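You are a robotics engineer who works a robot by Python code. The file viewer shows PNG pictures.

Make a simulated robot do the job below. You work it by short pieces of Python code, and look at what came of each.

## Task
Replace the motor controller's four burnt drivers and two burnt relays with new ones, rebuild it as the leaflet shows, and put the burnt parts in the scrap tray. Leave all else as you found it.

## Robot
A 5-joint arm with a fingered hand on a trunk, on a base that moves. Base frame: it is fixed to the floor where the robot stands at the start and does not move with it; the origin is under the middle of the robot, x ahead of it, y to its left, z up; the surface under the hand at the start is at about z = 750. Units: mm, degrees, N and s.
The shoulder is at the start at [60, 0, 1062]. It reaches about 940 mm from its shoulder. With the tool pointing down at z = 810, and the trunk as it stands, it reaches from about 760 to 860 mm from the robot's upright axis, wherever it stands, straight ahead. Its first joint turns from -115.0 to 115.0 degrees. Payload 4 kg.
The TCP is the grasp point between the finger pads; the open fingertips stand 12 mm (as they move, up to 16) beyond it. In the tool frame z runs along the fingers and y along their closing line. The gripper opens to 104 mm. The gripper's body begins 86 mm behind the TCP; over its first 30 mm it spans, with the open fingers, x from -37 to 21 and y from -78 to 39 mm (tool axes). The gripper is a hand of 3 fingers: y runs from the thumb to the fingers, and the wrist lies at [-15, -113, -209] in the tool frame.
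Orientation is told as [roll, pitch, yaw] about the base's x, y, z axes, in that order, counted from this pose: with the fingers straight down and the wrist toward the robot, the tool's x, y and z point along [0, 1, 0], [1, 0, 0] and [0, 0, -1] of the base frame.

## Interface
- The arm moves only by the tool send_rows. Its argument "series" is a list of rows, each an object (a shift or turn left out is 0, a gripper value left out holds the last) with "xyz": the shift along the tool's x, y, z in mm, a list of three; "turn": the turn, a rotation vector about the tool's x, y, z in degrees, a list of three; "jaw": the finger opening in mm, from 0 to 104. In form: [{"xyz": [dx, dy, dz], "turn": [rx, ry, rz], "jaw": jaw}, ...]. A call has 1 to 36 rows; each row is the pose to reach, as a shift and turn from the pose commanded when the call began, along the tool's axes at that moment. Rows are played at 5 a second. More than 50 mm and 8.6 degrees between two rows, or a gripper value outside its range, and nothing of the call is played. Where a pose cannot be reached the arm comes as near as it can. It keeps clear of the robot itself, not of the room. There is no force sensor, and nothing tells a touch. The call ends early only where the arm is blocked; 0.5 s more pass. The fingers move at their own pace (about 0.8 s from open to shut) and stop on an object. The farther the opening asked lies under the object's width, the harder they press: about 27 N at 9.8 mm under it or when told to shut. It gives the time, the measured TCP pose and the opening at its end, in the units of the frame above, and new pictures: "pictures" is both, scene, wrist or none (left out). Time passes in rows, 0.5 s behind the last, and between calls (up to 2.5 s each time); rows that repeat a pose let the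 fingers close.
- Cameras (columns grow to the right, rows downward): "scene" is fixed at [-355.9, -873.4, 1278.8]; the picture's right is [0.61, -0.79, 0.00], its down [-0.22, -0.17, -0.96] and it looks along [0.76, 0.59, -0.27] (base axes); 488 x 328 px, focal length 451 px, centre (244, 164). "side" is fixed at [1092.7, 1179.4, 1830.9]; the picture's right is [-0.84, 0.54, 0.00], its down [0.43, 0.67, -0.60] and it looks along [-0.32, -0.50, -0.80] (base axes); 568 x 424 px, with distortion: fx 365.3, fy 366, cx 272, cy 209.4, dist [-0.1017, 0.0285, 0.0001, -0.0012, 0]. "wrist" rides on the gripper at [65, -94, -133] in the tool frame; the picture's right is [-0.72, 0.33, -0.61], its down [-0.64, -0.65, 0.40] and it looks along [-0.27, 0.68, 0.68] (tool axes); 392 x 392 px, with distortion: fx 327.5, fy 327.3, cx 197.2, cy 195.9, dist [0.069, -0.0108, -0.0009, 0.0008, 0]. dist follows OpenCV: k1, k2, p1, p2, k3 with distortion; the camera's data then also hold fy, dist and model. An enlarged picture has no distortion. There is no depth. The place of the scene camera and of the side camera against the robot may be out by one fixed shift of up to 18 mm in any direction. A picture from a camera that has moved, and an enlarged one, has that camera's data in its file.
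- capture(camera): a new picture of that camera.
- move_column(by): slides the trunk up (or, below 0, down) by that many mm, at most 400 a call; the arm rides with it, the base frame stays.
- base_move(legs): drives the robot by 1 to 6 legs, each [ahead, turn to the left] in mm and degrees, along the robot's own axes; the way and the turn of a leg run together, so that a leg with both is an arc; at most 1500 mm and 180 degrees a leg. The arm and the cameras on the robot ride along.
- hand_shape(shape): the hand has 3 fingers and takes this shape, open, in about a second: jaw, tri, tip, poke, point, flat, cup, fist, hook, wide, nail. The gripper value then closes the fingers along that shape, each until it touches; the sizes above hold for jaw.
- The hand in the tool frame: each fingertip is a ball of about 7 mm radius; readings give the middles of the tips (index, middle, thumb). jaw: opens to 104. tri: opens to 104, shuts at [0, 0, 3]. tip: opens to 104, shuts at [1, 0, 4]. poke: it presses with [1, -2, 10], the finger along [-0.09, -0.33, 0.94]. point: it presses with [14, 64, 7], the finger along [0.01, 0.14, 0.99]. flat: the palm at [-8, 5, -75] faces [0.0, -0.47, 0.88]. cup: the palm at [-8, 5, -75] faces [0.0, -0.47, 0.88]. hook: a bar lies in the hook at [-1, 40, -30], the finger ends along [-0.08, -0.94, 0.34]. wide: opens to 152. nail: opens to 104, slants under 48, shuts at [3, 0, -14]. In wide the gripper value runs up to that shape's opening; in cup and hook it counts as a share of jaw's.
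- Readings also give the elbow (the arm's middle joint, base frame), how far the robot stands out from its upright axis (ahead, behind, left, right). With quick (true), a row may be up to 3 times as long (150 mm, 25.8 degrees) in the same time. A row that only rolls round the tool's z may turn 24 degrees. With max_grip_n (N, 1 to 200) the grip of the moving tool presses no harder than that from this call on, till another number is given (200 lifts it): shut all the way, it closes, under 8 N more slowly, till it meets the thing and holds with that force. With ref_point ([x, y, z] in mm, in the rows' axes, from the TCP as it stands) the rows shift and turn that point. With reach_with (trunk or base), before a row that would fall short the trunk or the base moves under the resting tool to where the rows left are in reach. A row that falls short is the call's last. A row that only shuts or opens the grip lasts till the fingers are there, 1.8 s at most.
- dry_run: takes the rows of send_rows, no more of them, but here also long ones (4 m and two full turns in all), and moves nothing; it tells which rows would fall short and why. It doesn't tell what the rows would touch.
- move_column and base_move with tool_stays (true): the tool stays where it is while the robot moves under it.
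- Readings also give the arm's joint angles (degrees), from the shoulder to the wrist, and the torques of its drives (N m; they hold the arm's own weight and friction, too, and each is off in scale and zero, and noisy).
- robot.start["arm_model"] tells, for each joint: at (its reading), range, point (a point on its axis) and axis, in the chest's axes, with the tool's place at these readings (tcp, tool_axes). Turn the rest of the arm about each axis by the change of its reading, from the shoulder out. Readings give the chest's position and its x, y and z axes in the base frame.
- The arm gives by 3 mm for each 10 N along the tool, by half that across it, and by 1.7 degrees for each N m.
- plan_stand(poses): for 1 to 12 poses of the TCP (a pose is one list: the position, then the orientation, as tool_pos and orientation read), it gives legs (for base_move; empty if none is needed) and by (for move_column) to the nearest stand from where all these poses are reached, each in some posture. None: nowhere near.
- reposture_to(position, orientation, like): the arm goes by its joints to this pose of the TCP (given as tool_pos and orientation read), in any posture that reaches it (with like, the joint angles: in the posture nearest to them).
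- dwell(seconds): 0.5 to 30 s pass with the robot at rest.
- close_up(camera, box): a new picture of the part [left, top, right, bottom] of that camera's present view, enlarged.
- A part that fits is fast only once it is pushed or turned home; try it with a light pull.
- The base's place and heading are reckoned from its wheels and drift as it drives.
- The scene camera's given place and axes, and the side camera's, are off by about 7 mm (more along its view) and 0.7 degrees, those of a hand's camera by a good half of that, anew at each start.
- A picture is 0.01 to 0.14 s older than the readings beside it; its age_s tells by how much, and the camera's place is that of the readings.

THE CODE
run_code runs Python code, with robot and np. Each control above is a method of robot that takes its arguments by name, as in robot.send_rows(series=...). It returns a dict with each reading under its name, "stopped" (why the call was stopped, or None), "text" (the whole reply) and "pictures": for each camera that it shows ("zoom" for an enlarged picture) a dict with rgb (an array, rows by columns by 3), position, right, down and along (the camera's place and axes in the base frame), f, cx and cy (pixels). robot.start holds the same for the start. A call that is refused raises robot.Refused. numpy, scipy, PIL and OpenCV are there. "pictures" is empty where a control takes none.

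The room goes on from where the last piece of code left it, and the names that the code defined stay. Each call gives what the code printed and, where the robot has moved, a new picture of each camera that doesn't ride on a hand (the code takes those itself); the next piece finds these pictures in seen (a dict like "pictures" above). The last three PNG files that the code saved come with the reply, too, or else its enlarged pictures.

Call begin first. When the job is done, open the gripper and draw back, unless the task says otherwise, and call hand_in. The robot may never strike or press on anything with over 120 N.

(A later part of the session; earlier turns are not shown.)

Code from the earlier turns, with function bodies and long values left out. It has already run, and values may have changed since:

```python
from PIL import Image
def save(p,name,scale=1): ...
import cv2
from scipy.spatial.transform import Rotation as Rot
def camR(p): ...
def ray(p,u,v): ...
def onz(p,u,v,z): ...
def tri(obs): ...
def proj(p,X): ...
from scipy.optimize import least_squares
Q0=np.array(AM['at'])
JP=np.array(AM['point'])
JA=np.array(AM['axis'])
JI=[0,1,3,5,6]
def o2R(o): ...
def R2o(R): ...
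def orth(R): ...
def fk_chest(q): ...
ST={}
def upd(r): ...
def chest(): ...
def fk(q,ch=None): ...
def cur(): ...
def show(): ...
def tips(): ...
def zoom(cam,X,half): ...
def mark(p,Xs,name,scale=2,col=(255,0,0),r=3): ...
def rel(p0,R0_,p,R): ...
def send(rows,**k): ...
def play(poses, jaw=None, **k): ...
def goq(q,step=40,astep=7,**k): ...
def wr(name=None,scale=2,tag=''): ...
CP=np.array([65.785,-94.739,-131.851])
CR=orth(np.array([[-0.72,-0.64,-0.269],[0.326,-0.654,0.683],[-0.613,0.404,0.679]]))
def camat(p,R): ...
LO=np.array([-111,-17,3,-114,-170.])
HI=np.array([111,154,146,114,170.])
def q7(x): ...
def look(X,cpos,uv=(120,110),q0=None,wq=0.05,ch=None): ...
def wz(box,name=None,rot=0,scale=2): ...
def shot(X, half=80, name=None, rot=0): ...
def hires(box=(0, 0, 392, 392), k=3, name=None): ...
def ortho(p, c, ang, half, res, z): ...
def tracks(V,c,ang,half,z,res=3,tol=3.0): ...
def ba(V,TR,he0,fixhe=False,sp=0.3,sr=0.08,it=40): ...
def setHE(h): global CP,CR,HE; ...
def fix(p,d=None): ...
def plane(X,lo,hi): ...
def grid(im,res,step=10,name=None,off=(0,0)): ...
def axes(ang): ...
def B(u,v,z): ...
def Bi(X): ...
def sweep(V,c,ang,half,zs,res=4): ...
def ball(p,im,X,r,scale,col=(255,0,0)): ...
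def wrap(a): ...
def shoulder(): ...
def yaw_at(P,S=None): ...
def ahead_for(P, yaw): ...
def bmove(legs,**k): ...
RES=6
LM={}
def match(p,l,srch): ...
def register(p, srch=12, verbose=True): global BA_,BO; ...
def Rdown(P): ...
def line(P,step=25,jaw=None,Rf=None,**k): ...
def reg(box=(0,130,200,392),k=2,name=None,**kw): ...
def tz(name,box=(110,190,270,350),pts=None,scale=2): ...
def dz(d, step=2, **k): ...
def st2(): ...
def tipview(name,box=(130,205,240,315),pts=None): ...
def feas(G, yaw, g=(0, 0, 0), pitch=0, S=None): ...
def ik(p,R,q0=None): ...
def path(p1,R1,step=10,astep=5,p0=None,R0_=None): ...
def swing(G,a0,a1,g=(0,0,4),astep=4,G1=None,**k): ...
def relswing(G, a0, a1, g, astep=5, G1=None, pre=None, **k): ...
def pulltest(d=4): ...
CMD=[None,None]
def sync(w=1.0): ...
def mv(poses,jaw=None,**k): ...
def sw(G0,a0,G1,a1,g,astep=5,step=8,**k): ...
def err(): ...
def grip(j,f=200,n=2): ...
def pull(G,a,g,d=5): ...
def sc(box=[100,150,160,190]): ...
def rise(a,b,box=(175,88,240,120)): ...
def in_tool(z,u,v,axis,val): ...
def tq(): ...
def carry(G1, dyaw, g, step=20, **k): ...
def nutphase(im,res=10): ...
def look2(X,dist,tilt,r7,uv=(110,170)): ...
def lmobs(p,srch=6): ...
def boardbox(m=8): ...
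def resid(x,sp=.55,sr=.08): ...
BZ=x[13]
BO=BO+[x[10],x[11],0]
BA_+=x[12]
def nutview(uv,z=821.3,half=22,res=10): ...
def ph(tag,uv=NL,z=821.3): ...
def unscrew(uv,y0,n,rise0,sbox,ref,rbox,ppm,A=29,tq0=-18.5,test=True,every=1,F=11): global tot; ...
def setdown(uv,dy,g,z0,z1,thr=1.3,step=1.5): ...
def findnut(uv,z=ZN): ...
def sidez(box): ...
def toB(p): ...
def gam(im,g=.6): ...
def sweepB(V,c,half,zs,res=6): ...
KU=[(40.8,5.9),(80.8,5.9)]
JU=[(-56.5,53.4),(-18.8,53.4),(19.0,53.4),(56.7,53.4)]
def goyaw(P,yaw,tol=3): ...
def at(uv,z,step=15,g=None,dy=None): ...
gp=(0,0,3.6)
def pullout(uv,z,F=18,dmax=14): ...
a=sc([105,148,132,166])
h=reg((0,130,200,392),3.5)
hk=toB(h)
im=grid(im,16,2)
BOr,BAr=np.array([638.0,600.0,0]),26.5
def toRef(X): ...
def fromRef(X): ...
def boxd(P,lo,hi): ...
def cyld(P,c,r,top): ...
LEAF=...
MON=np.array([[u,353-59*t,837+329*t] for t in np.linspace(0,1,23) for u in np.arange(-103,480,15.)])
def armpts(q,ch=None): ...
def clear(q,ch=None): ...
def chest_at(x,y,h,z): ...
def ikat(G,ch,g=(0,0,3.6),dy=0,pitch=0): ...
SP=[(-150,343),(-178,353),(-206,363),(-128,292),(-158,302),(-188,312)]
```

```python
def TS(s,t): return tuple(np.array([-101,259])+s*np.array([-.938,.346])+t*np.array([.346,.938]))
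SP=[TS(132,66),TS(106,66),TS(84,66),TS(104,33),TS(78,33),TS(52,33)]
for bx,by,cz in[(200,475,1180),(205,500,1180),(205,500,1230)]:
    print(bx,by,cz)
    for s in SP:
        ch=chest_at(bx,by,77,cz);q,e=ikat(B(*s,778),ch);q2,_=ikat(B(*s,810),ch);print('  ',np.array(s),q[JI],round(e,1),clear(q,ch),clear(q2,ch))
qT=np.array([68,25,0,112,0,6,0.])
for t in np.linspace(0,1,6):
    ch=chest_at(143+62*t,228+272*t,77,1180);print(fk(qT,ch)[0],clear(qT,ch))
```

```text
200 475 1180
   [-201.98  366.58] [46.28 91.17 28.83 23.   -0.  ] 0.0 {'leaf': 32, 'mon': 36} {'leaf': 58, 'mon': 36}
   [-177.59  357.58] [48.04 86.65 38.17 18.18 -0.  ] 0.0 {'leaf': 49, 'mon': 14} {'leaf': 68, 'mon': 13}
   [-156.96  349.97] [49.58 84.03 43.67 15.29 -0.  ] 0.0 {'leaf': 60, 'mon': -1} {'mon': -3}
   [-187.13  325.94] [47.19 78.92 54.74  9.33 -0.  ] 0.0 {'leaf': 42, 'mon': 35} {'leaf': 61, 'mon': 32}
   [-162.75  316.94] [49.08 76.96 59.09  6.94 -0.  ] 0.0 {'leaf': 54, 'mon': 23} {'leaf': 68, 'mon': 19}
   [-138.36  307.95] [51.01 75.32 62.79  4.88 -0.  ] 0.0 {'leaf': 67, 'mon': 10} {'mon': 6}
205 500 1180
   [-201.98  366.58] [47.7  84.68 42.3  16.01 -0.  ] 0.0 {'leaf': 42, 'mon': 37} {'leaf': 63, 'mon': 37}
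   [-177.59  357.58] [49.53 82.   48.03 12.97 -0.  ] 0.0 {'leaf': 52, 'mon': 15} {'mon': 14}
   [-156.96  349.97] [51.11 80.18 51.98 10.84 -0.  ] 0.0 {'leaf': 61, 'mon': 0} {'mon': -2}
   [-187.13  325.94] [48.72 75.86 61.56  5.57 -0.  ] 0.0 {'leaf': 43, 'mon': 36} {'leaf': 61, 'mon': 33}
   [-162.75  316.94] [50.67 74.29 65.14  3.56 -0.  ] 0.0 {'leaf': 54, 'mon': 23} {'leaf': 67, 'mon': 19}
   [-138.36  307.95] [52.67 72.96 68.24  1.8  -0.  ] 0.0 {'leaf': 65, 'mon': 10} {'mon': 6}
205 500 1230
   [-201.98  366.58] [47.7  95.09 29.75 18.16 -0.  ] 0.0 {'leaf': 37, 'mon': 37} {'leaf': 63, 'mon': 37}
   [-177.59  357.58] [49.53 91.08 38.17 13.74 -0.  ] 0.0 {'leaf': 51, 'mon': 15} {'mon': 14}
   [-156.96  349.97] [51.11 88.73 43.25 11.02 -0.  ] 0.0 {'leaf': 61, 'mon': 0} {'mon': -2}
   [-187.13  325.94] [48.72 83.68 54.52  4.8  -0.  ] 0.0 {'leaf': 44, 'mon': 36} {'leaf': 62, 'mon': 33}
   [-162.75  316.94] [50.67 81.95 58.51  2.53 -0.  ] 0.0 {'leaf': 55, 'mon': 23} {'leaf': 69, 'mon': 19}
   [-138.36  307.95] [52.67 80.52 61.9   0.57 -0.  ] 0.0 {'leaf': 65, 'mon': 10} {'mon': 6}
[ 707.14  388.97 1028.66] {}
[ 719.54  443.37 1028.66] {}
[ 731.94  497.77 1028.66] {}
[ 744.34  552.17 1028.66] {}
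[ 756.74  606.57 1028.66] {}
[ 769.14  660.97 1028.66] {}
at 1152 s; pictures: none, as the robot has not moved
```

```python
SP=[TS(140,72),TS(116,68),TS(134,35),TS(108,35),TS(82,33),TS(56,31)]
def column(z):
    d=z-ST['chest position'][2]
    if abs(d)>8: upd(robot.move_column(by=float(d)))
    sync()
at((60,0),900,20,dy=0);column(1180);goq(qT,30,6);sync();show()
bmove([[0,77-ST['robot x, y, heading'][2]],[279,0]]);sync();show();print(clear(np.array(ST['joint angles'])))
carry(B(20,40,900),0,gp,25);sync(.6);h=reg((0,130,220,392),2)
for P in [B(-100,200,850),B(-170,260,815)]:
    print(clear(ikat(P,chest())[0]));carry(P,0,gp,20)
sync(.6);w=fix(wr());mark(w,[B(*s,753) for s in SP],'a.png');print(ST['gripper_width'])
```

```text
t 1156.3 pos [617.3, 570.6, 1029.3] ori [-0.2, 0.3, 29.0] w 13.6 q [68.1, 24.9, 0.0, 111.7, 0.0, 6.8, -0.2] base [142.8, 227.9, 96.8] chest [141.4, 228.1, 1180.7] stop None
t 1159.6 pos [765.8, 670.2, 1030.7] ori [0.0, 0.4, 9.7] w 13.6 q [68.0, 24.9, 0.0, 111.6, 0.0, 6.9, -0.1] base [201.1, 503.0, 77.5] chest [202.7, 502.2, 1180.9] stop None
{}
reg n=7 err med 0.02 max 0.06 BO [636.89 605.71] ang 26.78 dz/tilt [-0.18  0.02  0.01] TCP in board [ 25.82  36.05 903.02] rel ori [ -0.08   0.01 -23.88]
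{'leaf': 21}
{'leaf': 19, 'mon': 61}
13.6
at 1167 s; pictures: scene, side, a.png
```

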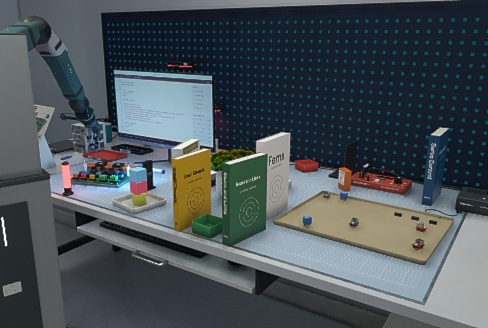

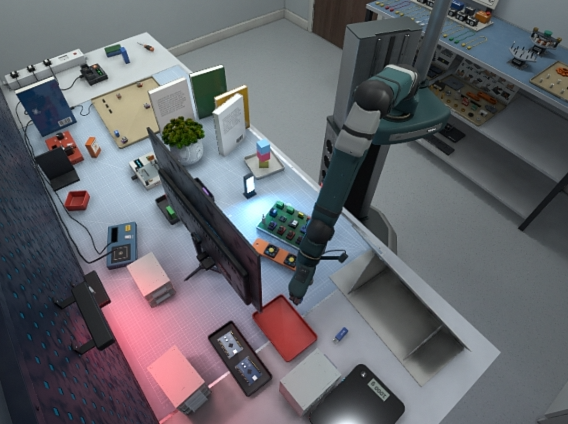

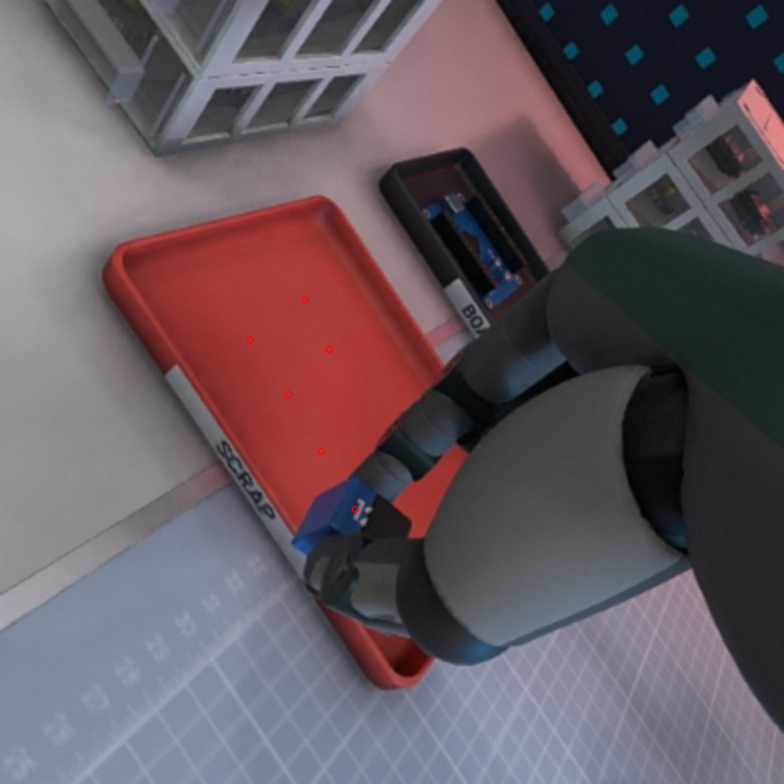

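```python
def safe(P,dy=0,step=20,lim=8):
    G0=CMD[0]+CMD[1]@np.array(gp);m={}
    for t in np.linspace(0,1,6)[1:]:
        q,e=ikat(G0+(np.array(P)-G0)*t,chest(),gp,dy)
        if e>1:raise RuntimeError('out of reach')
        for k,v in clear(q).items():m[k]=min(m.get(k,99),v)
    if m and min(m.values())<lim:raise RuntimeError('too close %s'%m)
    carry(P,dy,gp,step);return m
def drop(k,zc,op=26):
    print(safe(B(*SP[k],800)));sync(.5)
    setdown(SP[k],0,gp,zc+6,zc-3,thr=1.2);grip(op);carry(B(*SP[k],806),0,gp,8)
    w=fix(wr('a.png'))
    print(safe(B(-135,280,810)),safe(B(-30,200,835)),safe(B(20,40,900)));sync(.6)
drop(0,772)
```

```text
{'leaf': 37, 'mon': 36}
down at 775.0 [ 0.63 -0.84  0.5 ] [1.21 0.34 0.18]
{'leaf': 55, 'mon': 20} {'leaf': 59, 'mon': 34} {}
at 1180 s; pictures: scene, side, a.png
```

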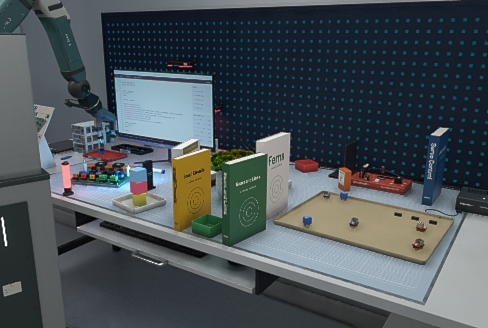

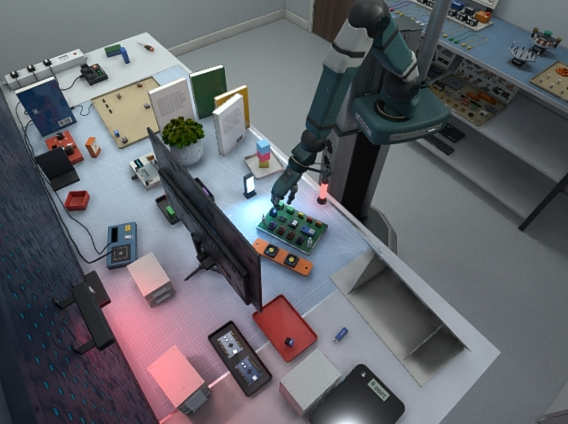

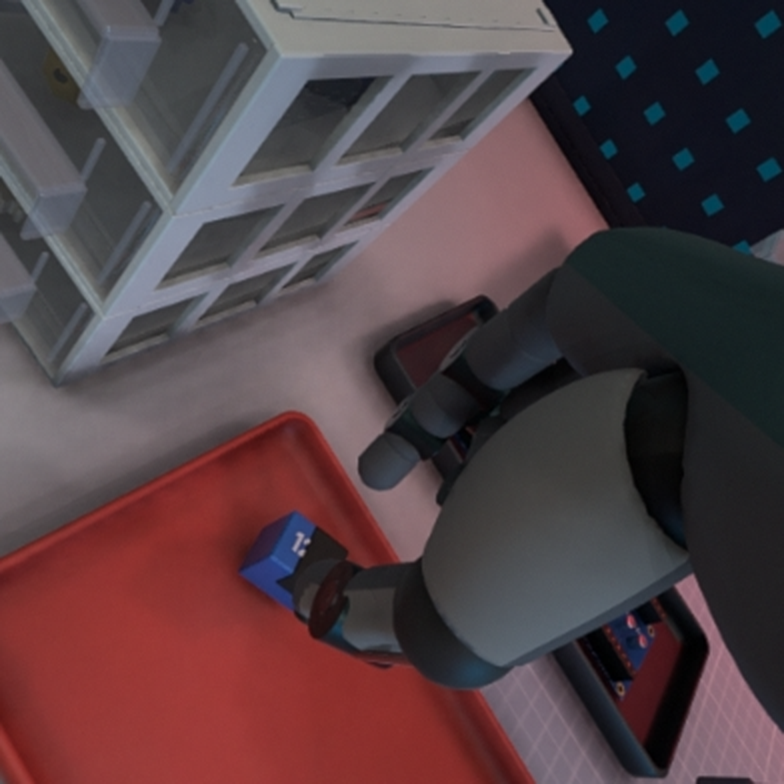

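```python
qT=np.array([60,25,0,112,0,6,0.]);SCR=toRef(np.array([*ST['robot x, y, heading'][:2],0]))
def travel():
    P=CMD[0].copy()
    if P[2]<960:P[2]=960;carry(P,0,gp,25)
    goq(qT,35,7);sync()
def toscrap():
    travel();x,y,h=ST['robot x, y, heading'];s=(fromRef(SCR)[:2]-[x,y])@[np.cos(np.radians(h)),np.sin(np.radians(h))]
    bmove([[s,0]]);sync();print('scrap stand',ST['robot x, y, heading'])
    carry(B(20,40,900),0,gp,25);sync(.6);reg((0,130,220,392),2)
    print(safe(B(-30,200,835)),safe(B(-135,280,810)))
def approach(uv,zg,op=30):
    grip(op,n=1);at(uv,880,25);sync(.6);reg((0,150,220,392),2);goyaw(B(*uv,0),BA_,6)
    at(uv,zg+24,12);sync(.5);reg((0,150,220,392),2);at(uv,zg+10,8);sync(.3);at(uv,zg,5);print(err(),tq())
travel();goyaw(B(*KU[1],0),BA_);approach(KU[1],789,28)
tipview('a.png',pts=[B(KU[1][0]+a,KU[1][1]+b,794) for a in(-10.5,10.5) for b in(-8.5,8.5)]);save(zoom('side',B(80,20,790),25),'b.png',1.5)
```

```text
stand [137.4, 195.5, 77.9] yaw off -0.13 r 599
reg n=6 err med 0.04 max 0.05 BO [637.   603.22] ang 27.06 dz/tilt [-0.43 -0.01  0.05] TCP in board [ 80.01   7.75 883.47] rel ori [-0.09  0.15 -0.36]
stand [137.4, 195.5, 77.9] yaw off 0.34 r 602
reg n=9 err med 0.03 max 0.22 BO [637.54 602.97] ang 27.07 dz/tilt [0.32 0.05 0.11] TCP in board [ 79.2    4.96 815.22] rel ori [-0.2   0.18  0.03]
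[-0.46 -0.95 -0.5 ] [-18.98  -4.41  -0.6 ]
at 1191 s; pictures: scene, side, a.png, b.png
```

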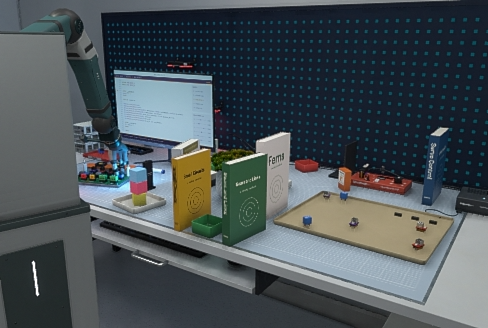

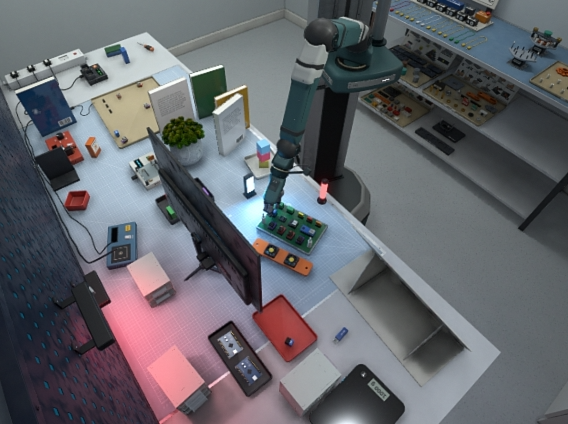

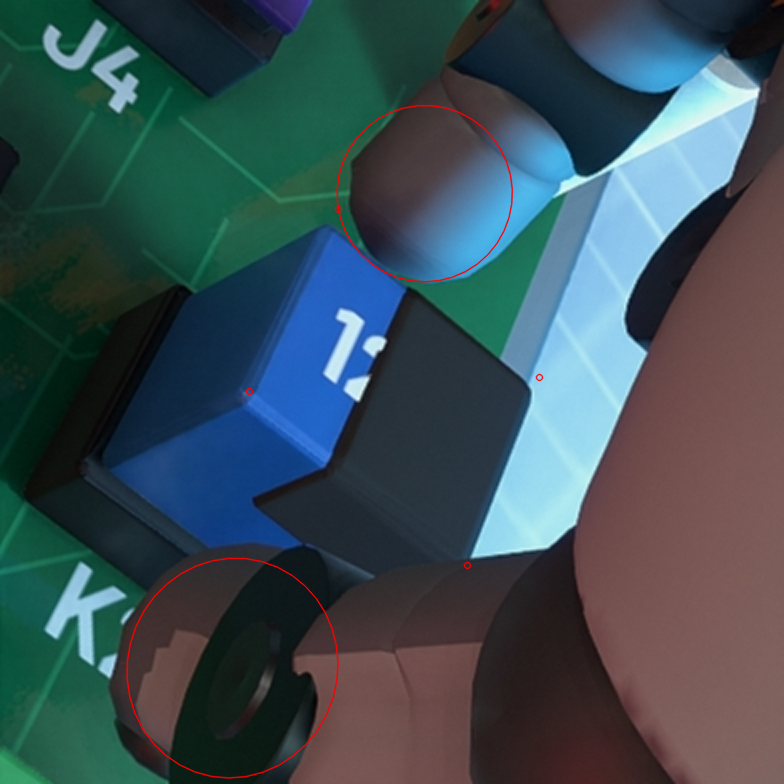

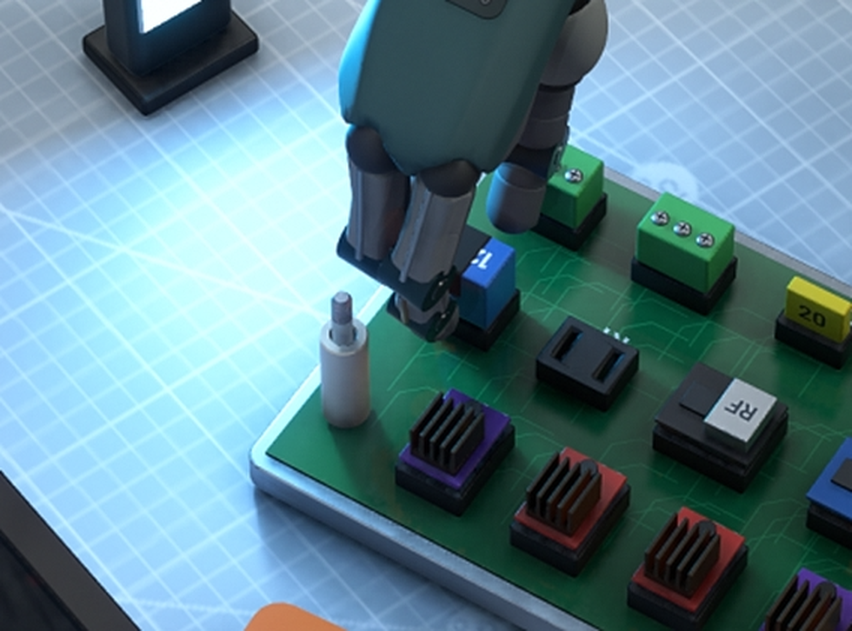

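```python
def lift_ok(uv,zg,wmin):
    at(uv,zg+17,3);grip(0,10,1);at(uv,zg+50,10);sync(.5);tipview('b.png');print('held width',ST['gripper_width'])
    if ST['gripper_width']<wmin: raise RuntimeError('nothing held')
d=pullout(KU[1],789);lift_ok(KU[1],789,8)
toscrap();drop(1,774)
```

```text
gripped [ 0.28  1.81 -0.8 ] [-18.91  -3.76  -0.4 ] 10.0 [[0.7, 12.5, 4.0], [-8.0, -3.9, -55.4], [0.1, -14.9, 3.1]]
2.0 [ 0.14  1.54 -2.5 ] [-1.52 -0.04  0.02] 9.5
4.0 [ 0.01  1.5  -3.5 ] [-3.54 -1.83 -0.49] 9.5
6.0 [-0.13  1.23 -3.6 ] [-4.65 -2.79 -0.77] 9.4
8.0 [-0.05  0.29  0.4 ] [-0.04 -0.61 -0.18] 9.4
held width 9.3
scrap stand [206.6, 507.4, 78.0]
reg n=7 err med 0.02 max 0.05 BO [638.99 610.07] ang 27.28 dz/tilt [0.14 0.01 0.01] TCP in board [ 26.7   34.4  904.84] rel ori [ -0.09   0.01 -24.48]
{} {'leaf': 55, 'mon': 26}
{'leaf': 61, 'mon': 14}
down at 777.0 [-1.5   0.68  1.  ] [1.31 0.01 0.13]
{'leaf': 55, 'mon': 14} {'leaf': 58, 'mon': 34} {}
at 1223 s; pictures: scene, side, b.png, a.png
```

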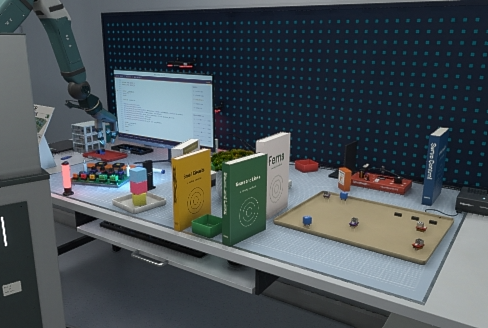

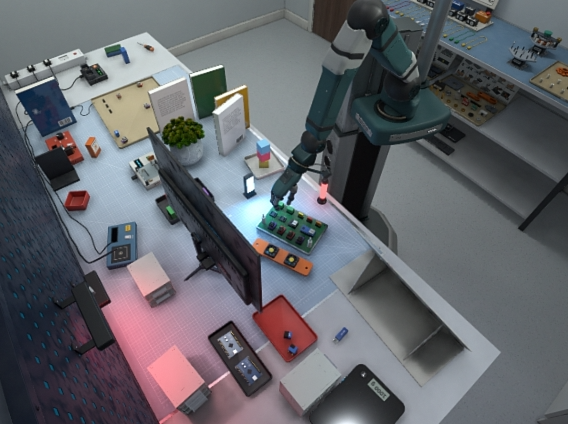

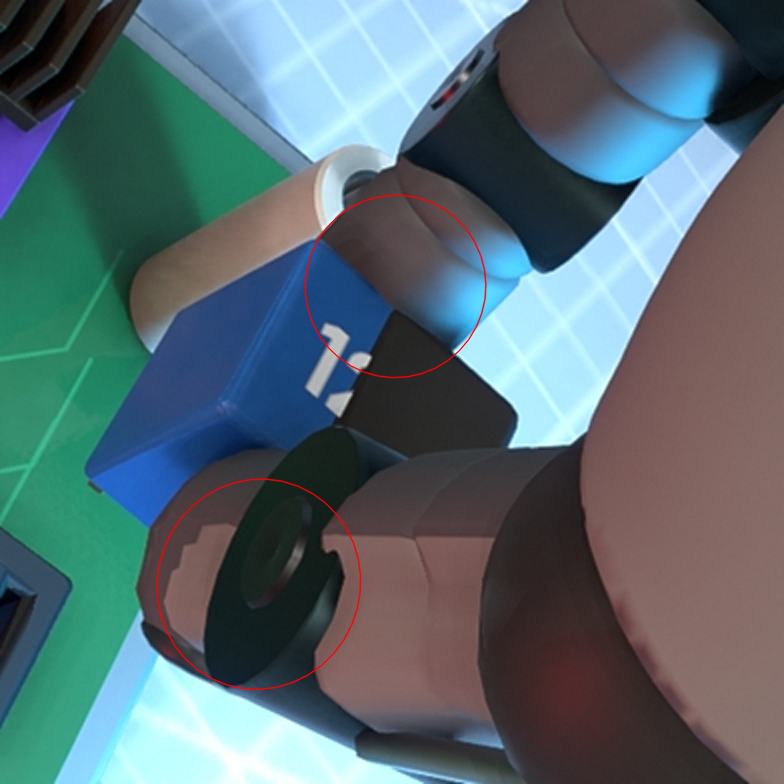

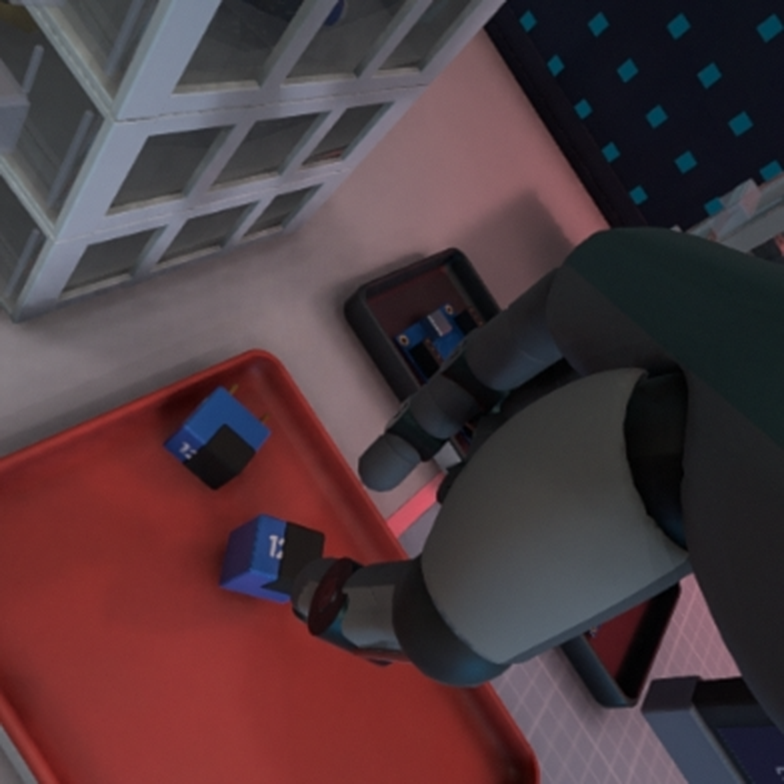

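```python
def drop(k,zc,op=26):
    carry(B(-135,280,814),0,gp);print(safe(B(*SP[k],814)));sync(.5)
    setdown(SP[k],0,gp,zc+5,zc-3,thr=1.2);grip(op);carry(B(*SP[k],812),0,gp,8)
    w=fix(wr('a.png'))
    print(safe(B(-135,280,814)),safe(B(-30,200,835)),safe(B(20,40,900)));sync(.6)
HS=[(u,v+4.2) for u,v in JU]
travel();goyaw(B(*HS[0],0),BA_);approach(HS[0],788.3,28)
def drvpts(uv): return [B(uv[0]+a,uv[1]+b,790) for a in(-7.4,7.4) for b in(-7.9,7.9)]
tipview('a.png',pts=drvpts(HS[0]))
grip(0,14,2);print(err(),tq(),ST['gripper_width'],ST['fingertips']);tipview('b.png',pts=drvpts(HS[0]))
Image.fromarray(sc([80,155,122,183])).resize((976,656)).save('c.png')
```

```text
stand [172.1, 364.7, 78.3] yaw off -0.22 r 544
reg n=4 err med 0.05 max 0.06 BO [637.94 609.23] ang 27.51 dz/tilt [ 0.78 -0.03 -0.05] TCP in board [-56.58  59.29 886.18] rel ori [ 0.15  0.07 -0.11]
stand [172.2, 364.8, 78.3] yaw off -0.02 r 544
reg n=4 err med 0.04 max 0.07 BO [638.08 610.26] ang 27.51 dz/tilt [ 1.23 -0.02 -0.05] TCP in board [-57.19  59.13 815.63] rel ori [ 0.16  0.06 -0.11]
[ 0.57 -0.37 -0.9 ] [-17.51  -3.54  -0.57]
[ 0.84 -0.51 -0.8 ] [-18.38  -3.64  -0.65] 12.1 [[1.3, 9.9, 4.5], [-9.6, -3.0, -53.9], [-0.2, -14.8, 2.8]]
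at 1235 s; pictures: scene, side, a.png, b.png, c.png
```

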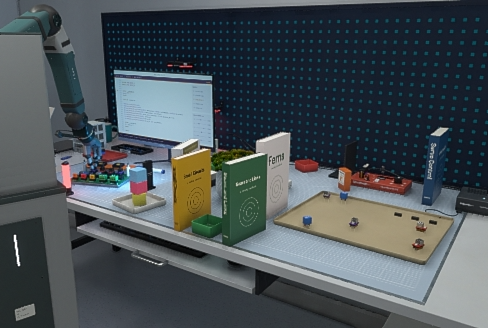

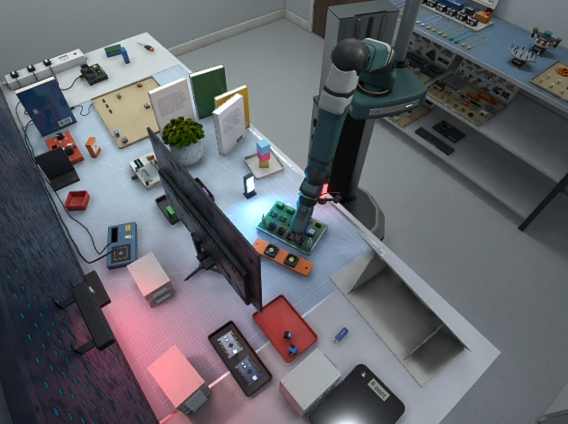

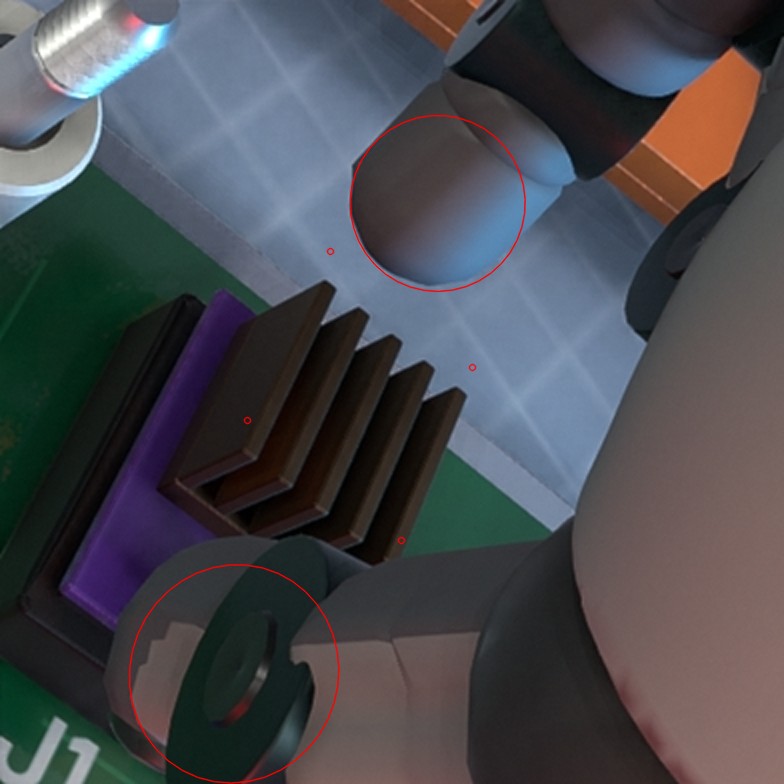

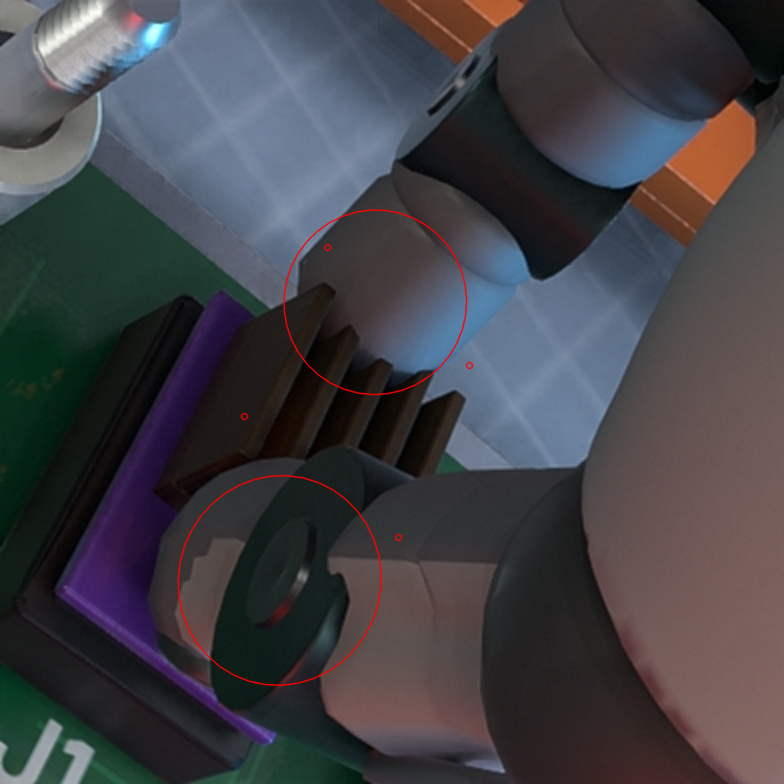

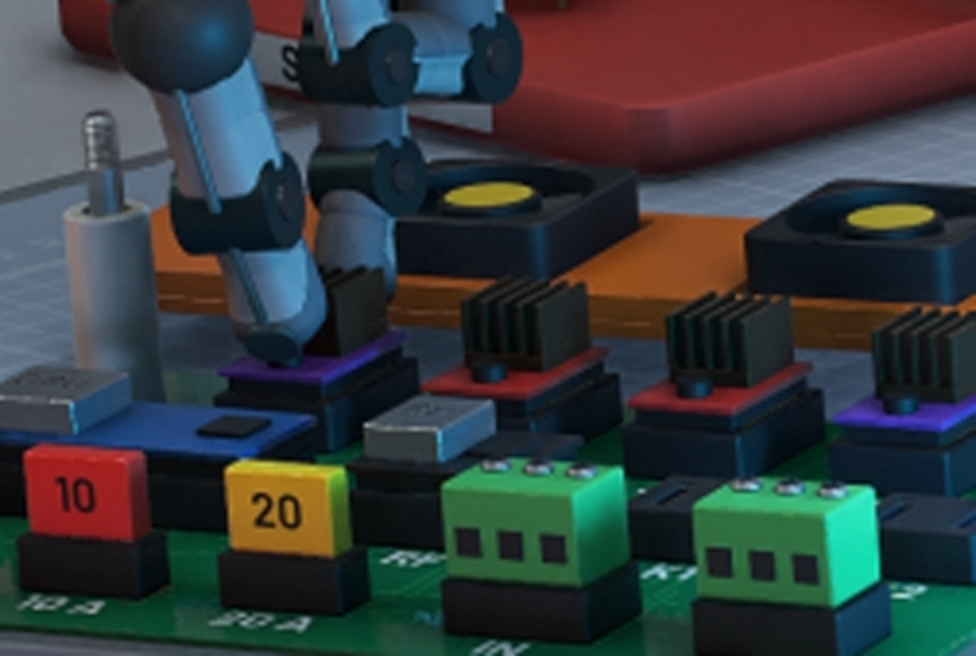

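```python
d=pullout(HS[0],788.3,20);tipview('a.png')
Image.fromarray(sc([80,155,122,183])).resize((976,656)).save('c.png')
```

```text
gripped [ 0.3  -0.46 -0.7 ] [-17.63  -3.33  -0.65] 9.6 [[1.3, 9.9, 4.5], [-8.7, -1.6, -58.8], [-0.2, -14.6, 2.9]]
2.0 [-0.22  0.27 -1.9 ] [-1.67  0.41  0.07] 9.6
4.0 [-0.58  0.   -4.5 ] [-3.68 -1.64 -0.48] 9.7
6.0 [ 0.62 -0.06 -5.5 ] [-5.56 -2.11 -0.72] 9.6
8.0 [ 2.17 -0.98 -4.2 ] [-5.31 -1.75 -0.63] 9.6
10.0 [-0.29 -0.94 -1.1 ] [-0.18  0.16  0.16] 9.7
at 1239 s; pictures: scene, side, a.png, c.png
```

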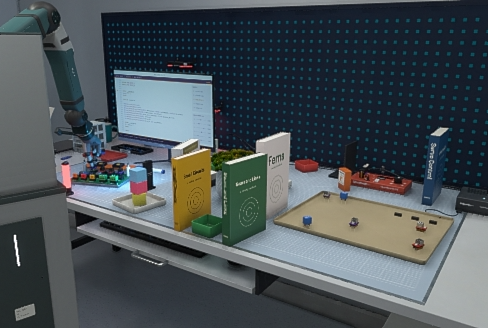

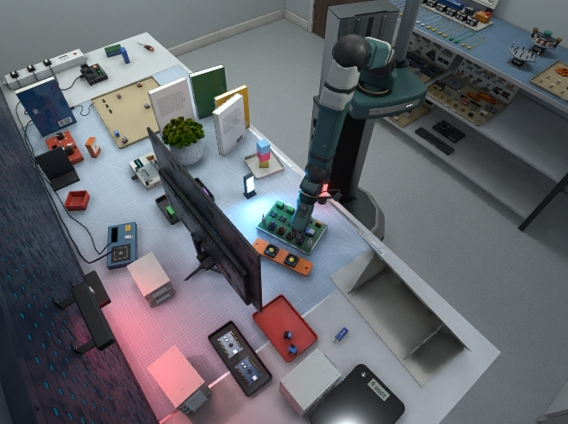

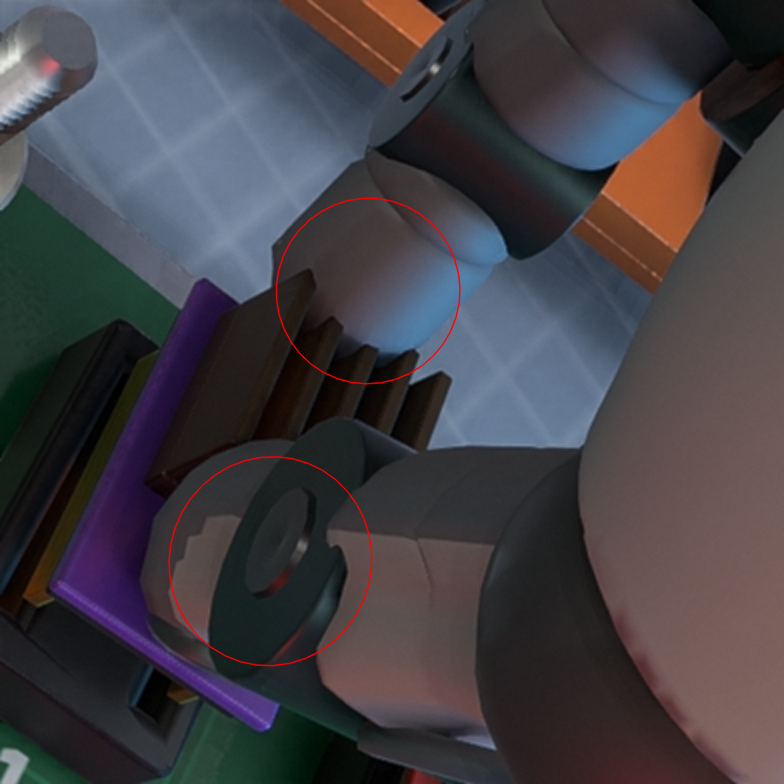

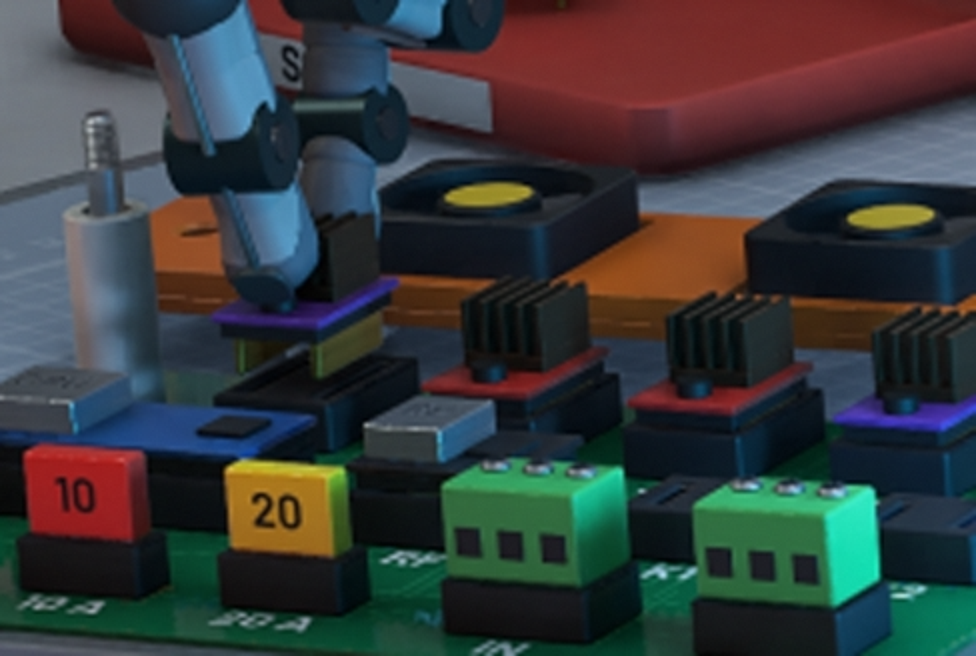

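```python
def match(p,l,srch):
    u,v,z=l['p'];hu,hv=l['h']
    im,uv,_=ortho(p,B(u,v,0),BA_,(hu+srch,hv+srch),RES,z+BZ+BO[2])
    g=im.astype('f4').mean(2)
    if (g<1).mean()>.5:return None
    c=cv2.matchTemplate(g,l['t'],cv2.TM_CCOEFF_NORMED);_,m,_,(x,y)=cv2.minMaxLoc(c)
    if m<.72 or x in(0,c.shape[1]-1) or y in(0,c.shape[0]-1):return None
    dx=.5*(c[y,x-1]-c[y,x+1])/(c[y,x-1]-2*m+c[y,x+1]);dy=.5*(c[y-1,x]-c[y+1,x])/(c[y-1,x]-2*m+c[y+1,x])
    th,tw=l['t'].shape;du=(x+dx+tw/2-g.shape[1]/2)/RES;dv_=-(y+dy+th/2-g.shape[0]/2)/RES
    return proj(p,B(u+du,v+dv_,z+BZ))[0],m
def register(p,srch=12,verbose=True):
    global BO,BA_
    p=fix(p);P0,Rt=p['tool'];p['ok']=False;bz0=BO[2]
    for it,s in enumerate([srch,2.5]):
        ob=[(n,l,match(p,l,s)) for n,l in LM.items()];ob=[(n,l['p'],*m) for n,l,m in ob if m]
        if len(ob)<3: print('register: only',[o[0] for o in ob]);return p
        L=np.array([o[1] for o in ob]);U=np.array([o[2] for o in ob]);bo,ba=BO.copy(),BA_
        def mk(x):
            R=Rot.from_rotvec(np.radians([x[4],x[5],0])).as_matrix()@Rt;M=R@CR
            q=dict(p);q.update(position=P0+R@CP,right=M[:,0],down=M[:,1],along=M[:,2],tool=(P0,R));return q
        def res(x):
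            e1,e2=axes(ba+x[2]);X=bo+[x[0],x[1],x[3]]+np.outer(L[:,0],e1)+np.outer(L[:,1],e2)+np.outer(L[:,2]+BZ,[0,0,1])
            e=(proj(mk(x),X)-U)/p['f']*220/0.07
            return np.r_[e.ravel(),(bo[2]+x[3]-bz0*.5)/1.2,x[4]/.12,x[5]/.12]
        x=np.zeros(6)
        for fs in ([60,20,5] if it==0 else [5,2]): sol=least_squares(res,x,loss='cauchy',f_scale=fs);x=sol.x
        BO=bo+[x[0],x[1],x[3]];BA_=ba+x[2];p=mk(x)
    e=np.linalg.norm(sol.fun[:-3].reshape(-1,2),axis=1)*.07;p['ok']=True
    if verbose:print('reg n=%d err med %.2f max %.2f BO'%(len(ob),np.median(e),e.max()),BO,'ang %.2f'%BA_,'tilt',x[4:],'TCP',Bi(p['tool'][0]),'ori',R2o(p['tool'][1])-[0,0,BA_])
    return p
lift_ok(HS[0],788.3,6);toscrap();drop(2,776)
travel();goyaw(B(*HS[1],0),BA_);approach(HS[1],788.0,28);tipview('c.png',pts=drvpts(HS[1]));
```

```text
held width 11.7
scrap stand [206.8, 500.6, 78.2]
reg n=7 err med 0.01 max 0.04 BO [637.27 612.37  -1.27] ang 27.46 tilt [ 0.01 -0.  ] TCP [ 18.92  40.81 903.57] ori [  0.11   0.2  -22.76]
{} {'leaf': 55, 'mon': 26}
{'leaf': 56, 'mon': 25}
down at 775.0 [ 2.6  -0.03  0.47] [1.91 0.22 0.21]
{'leaf': 55, 'mon': 25} {'leaf': 59, 'mon': 33} {}
stand [171.1, 319.3, 78.4] yaw off 0.29 r 572
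reg n=4 err med 0.04 max 0.04 BO [636.26 609.94  -0.36] ang 27.64 tilt [ 0. -0.] TCP [-19.56  58.94 882.86] ori [-0.    0.2  -0.34]
stand [171.0, 318.9, 78.4] yaw off 0.40 r 572
reg n=5 err med 0.02 max 0.02 BO [636.25 609.36  -0.81] ang 27.70 tilt [0.05 0.05] TCP [-18.64  55.59 815.81] ori [-0.34 -0.28 -0.1 ]
[ 0.3  -0.27  0.31] [-18.1   -3.72  -0.6 ]
at 1277 s; pictures: scene, side, b.png, a.png, c.png
```

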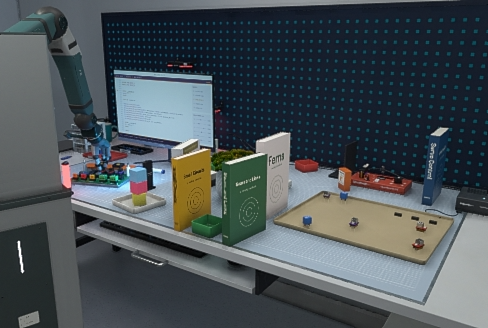

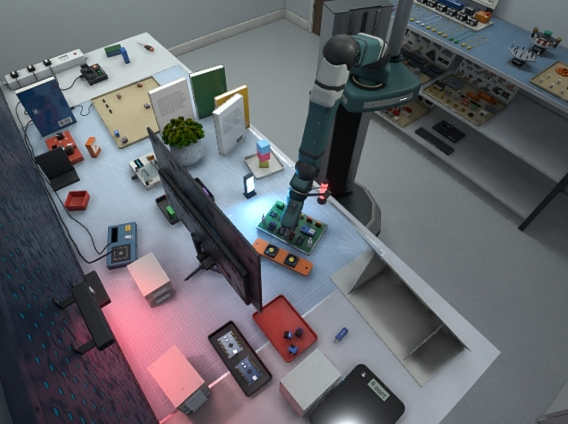

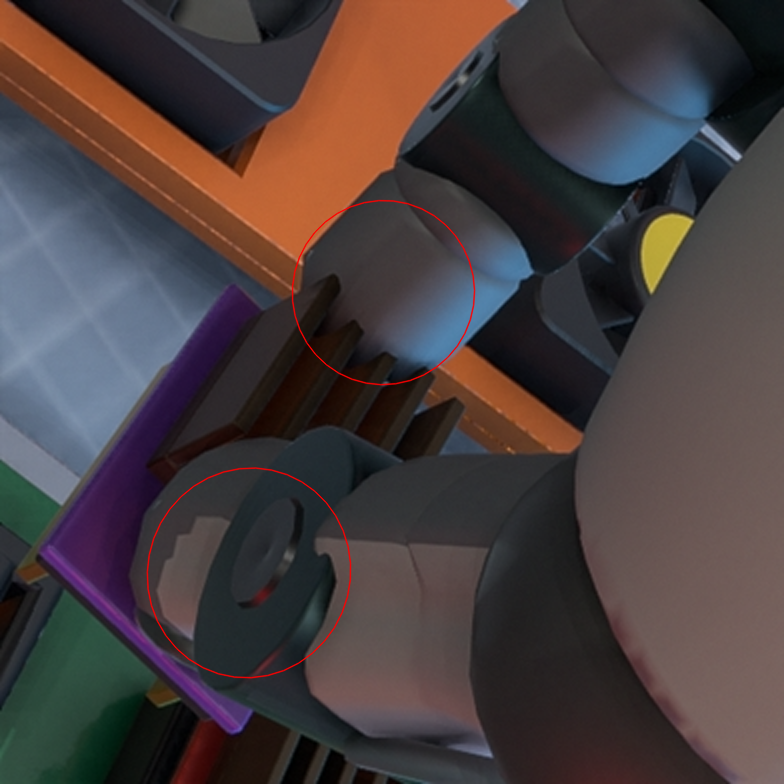

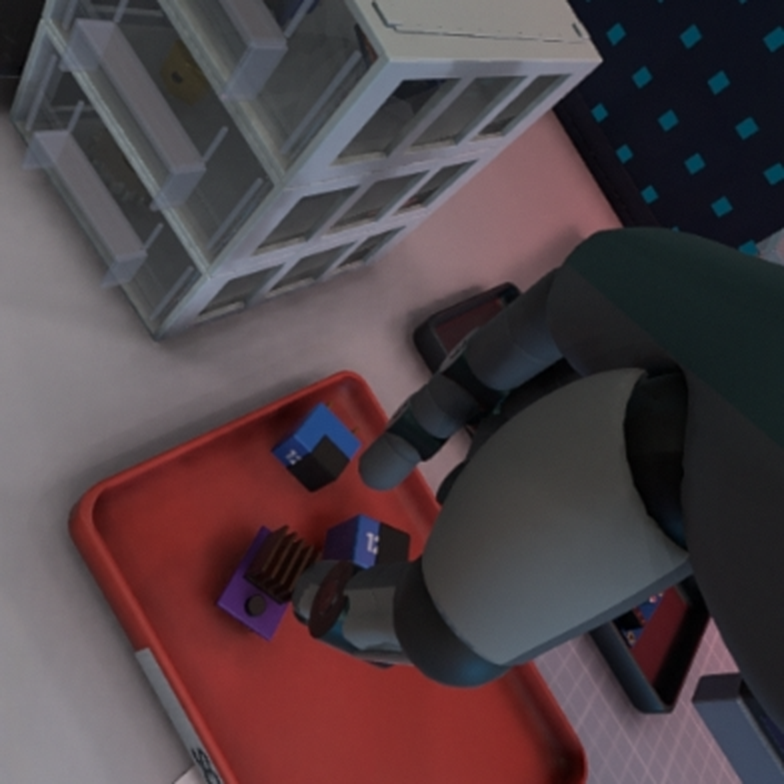

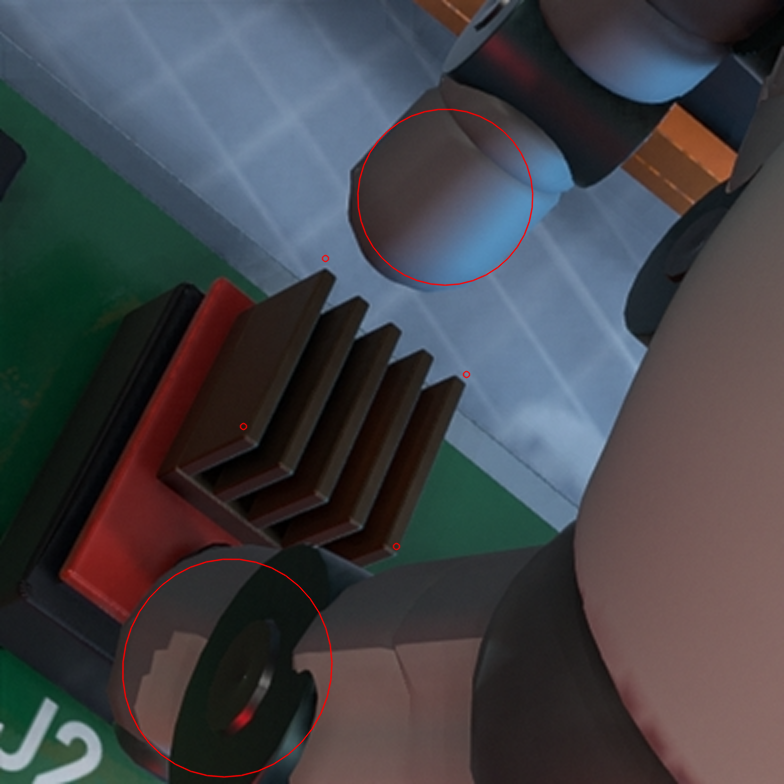

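```python
def wzi(box=(120,205,240,325)): return gam(wz(box)['rgb'],.7)
tl=[wzi()];grip(0,20,2);tl.append(wzi())
d=pullout(HS[1],788.0,20);tl.append(wzi())
at(HS[1],806,3);tl.append(wzi());s1=sc([92,153,113,167])
upd(robot.dwell(seconds=10));at(HS[1],830,10);at(HS[1],806,10);tl.append(wzi());print(ST['gripper_width'],ST['fingertips'])
grip(0,10,2);tl.append(wzi());s2=sc([92,153,113,167]);print(ST['gripper_width'],ST['fingertips'])
Image.fromarray(np.vstack([np.hstack(tl[:3]),np.hstack(tl[3:])])).save('a.png');Image.fromarray(np.hstack([s1,s2])).save('b.png')
```

```text
gripped [0.04 0.09 0.11] [-17.75  -2.67  -0.22] 8.9 [[0.7, 11.9, 4.4], [-8.0, -3.1, -58.3], [0.1, -14.3, 2.3]]
2.0 [ 0.21 -0.45 -1.39] [-1.13  0.01 -0.1 ] 9.0
4.0 [ 1.99  0.99 -2.89] [-2.32 -0.56 -0.26] 8.9
6.0 [ 0.8  -0.19 -2.19] [-5.1  -2.51 -0.85] 8.7
8.0 [ 0.94  0.07 -3.99] [-5.65 -3.35 -1.07] 8.2
10.0 [-0.05 -0.08 -0.49] [-0.57 -1.24 -0.27] 8.3
12.0 [-0.67  0.02  0.11] [-0.69 -1.   -0.32] 8.3
14.0 [ 0.27 -0.14  1.11] [-0.85 -0.89 -0.32] 8.3
8.2 [[1.2, 10.6, 3.8], [-8.1, -1.7, -58.8], [1.1, -13.9, 2.6]]
8.6 [[1.1, 10.2, 4.3], [-8.1, -1.7, -58.8], [2.4, -15.4, 2.8]]
at 1298 s; pictures: scene, side, a.png, b.png
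```

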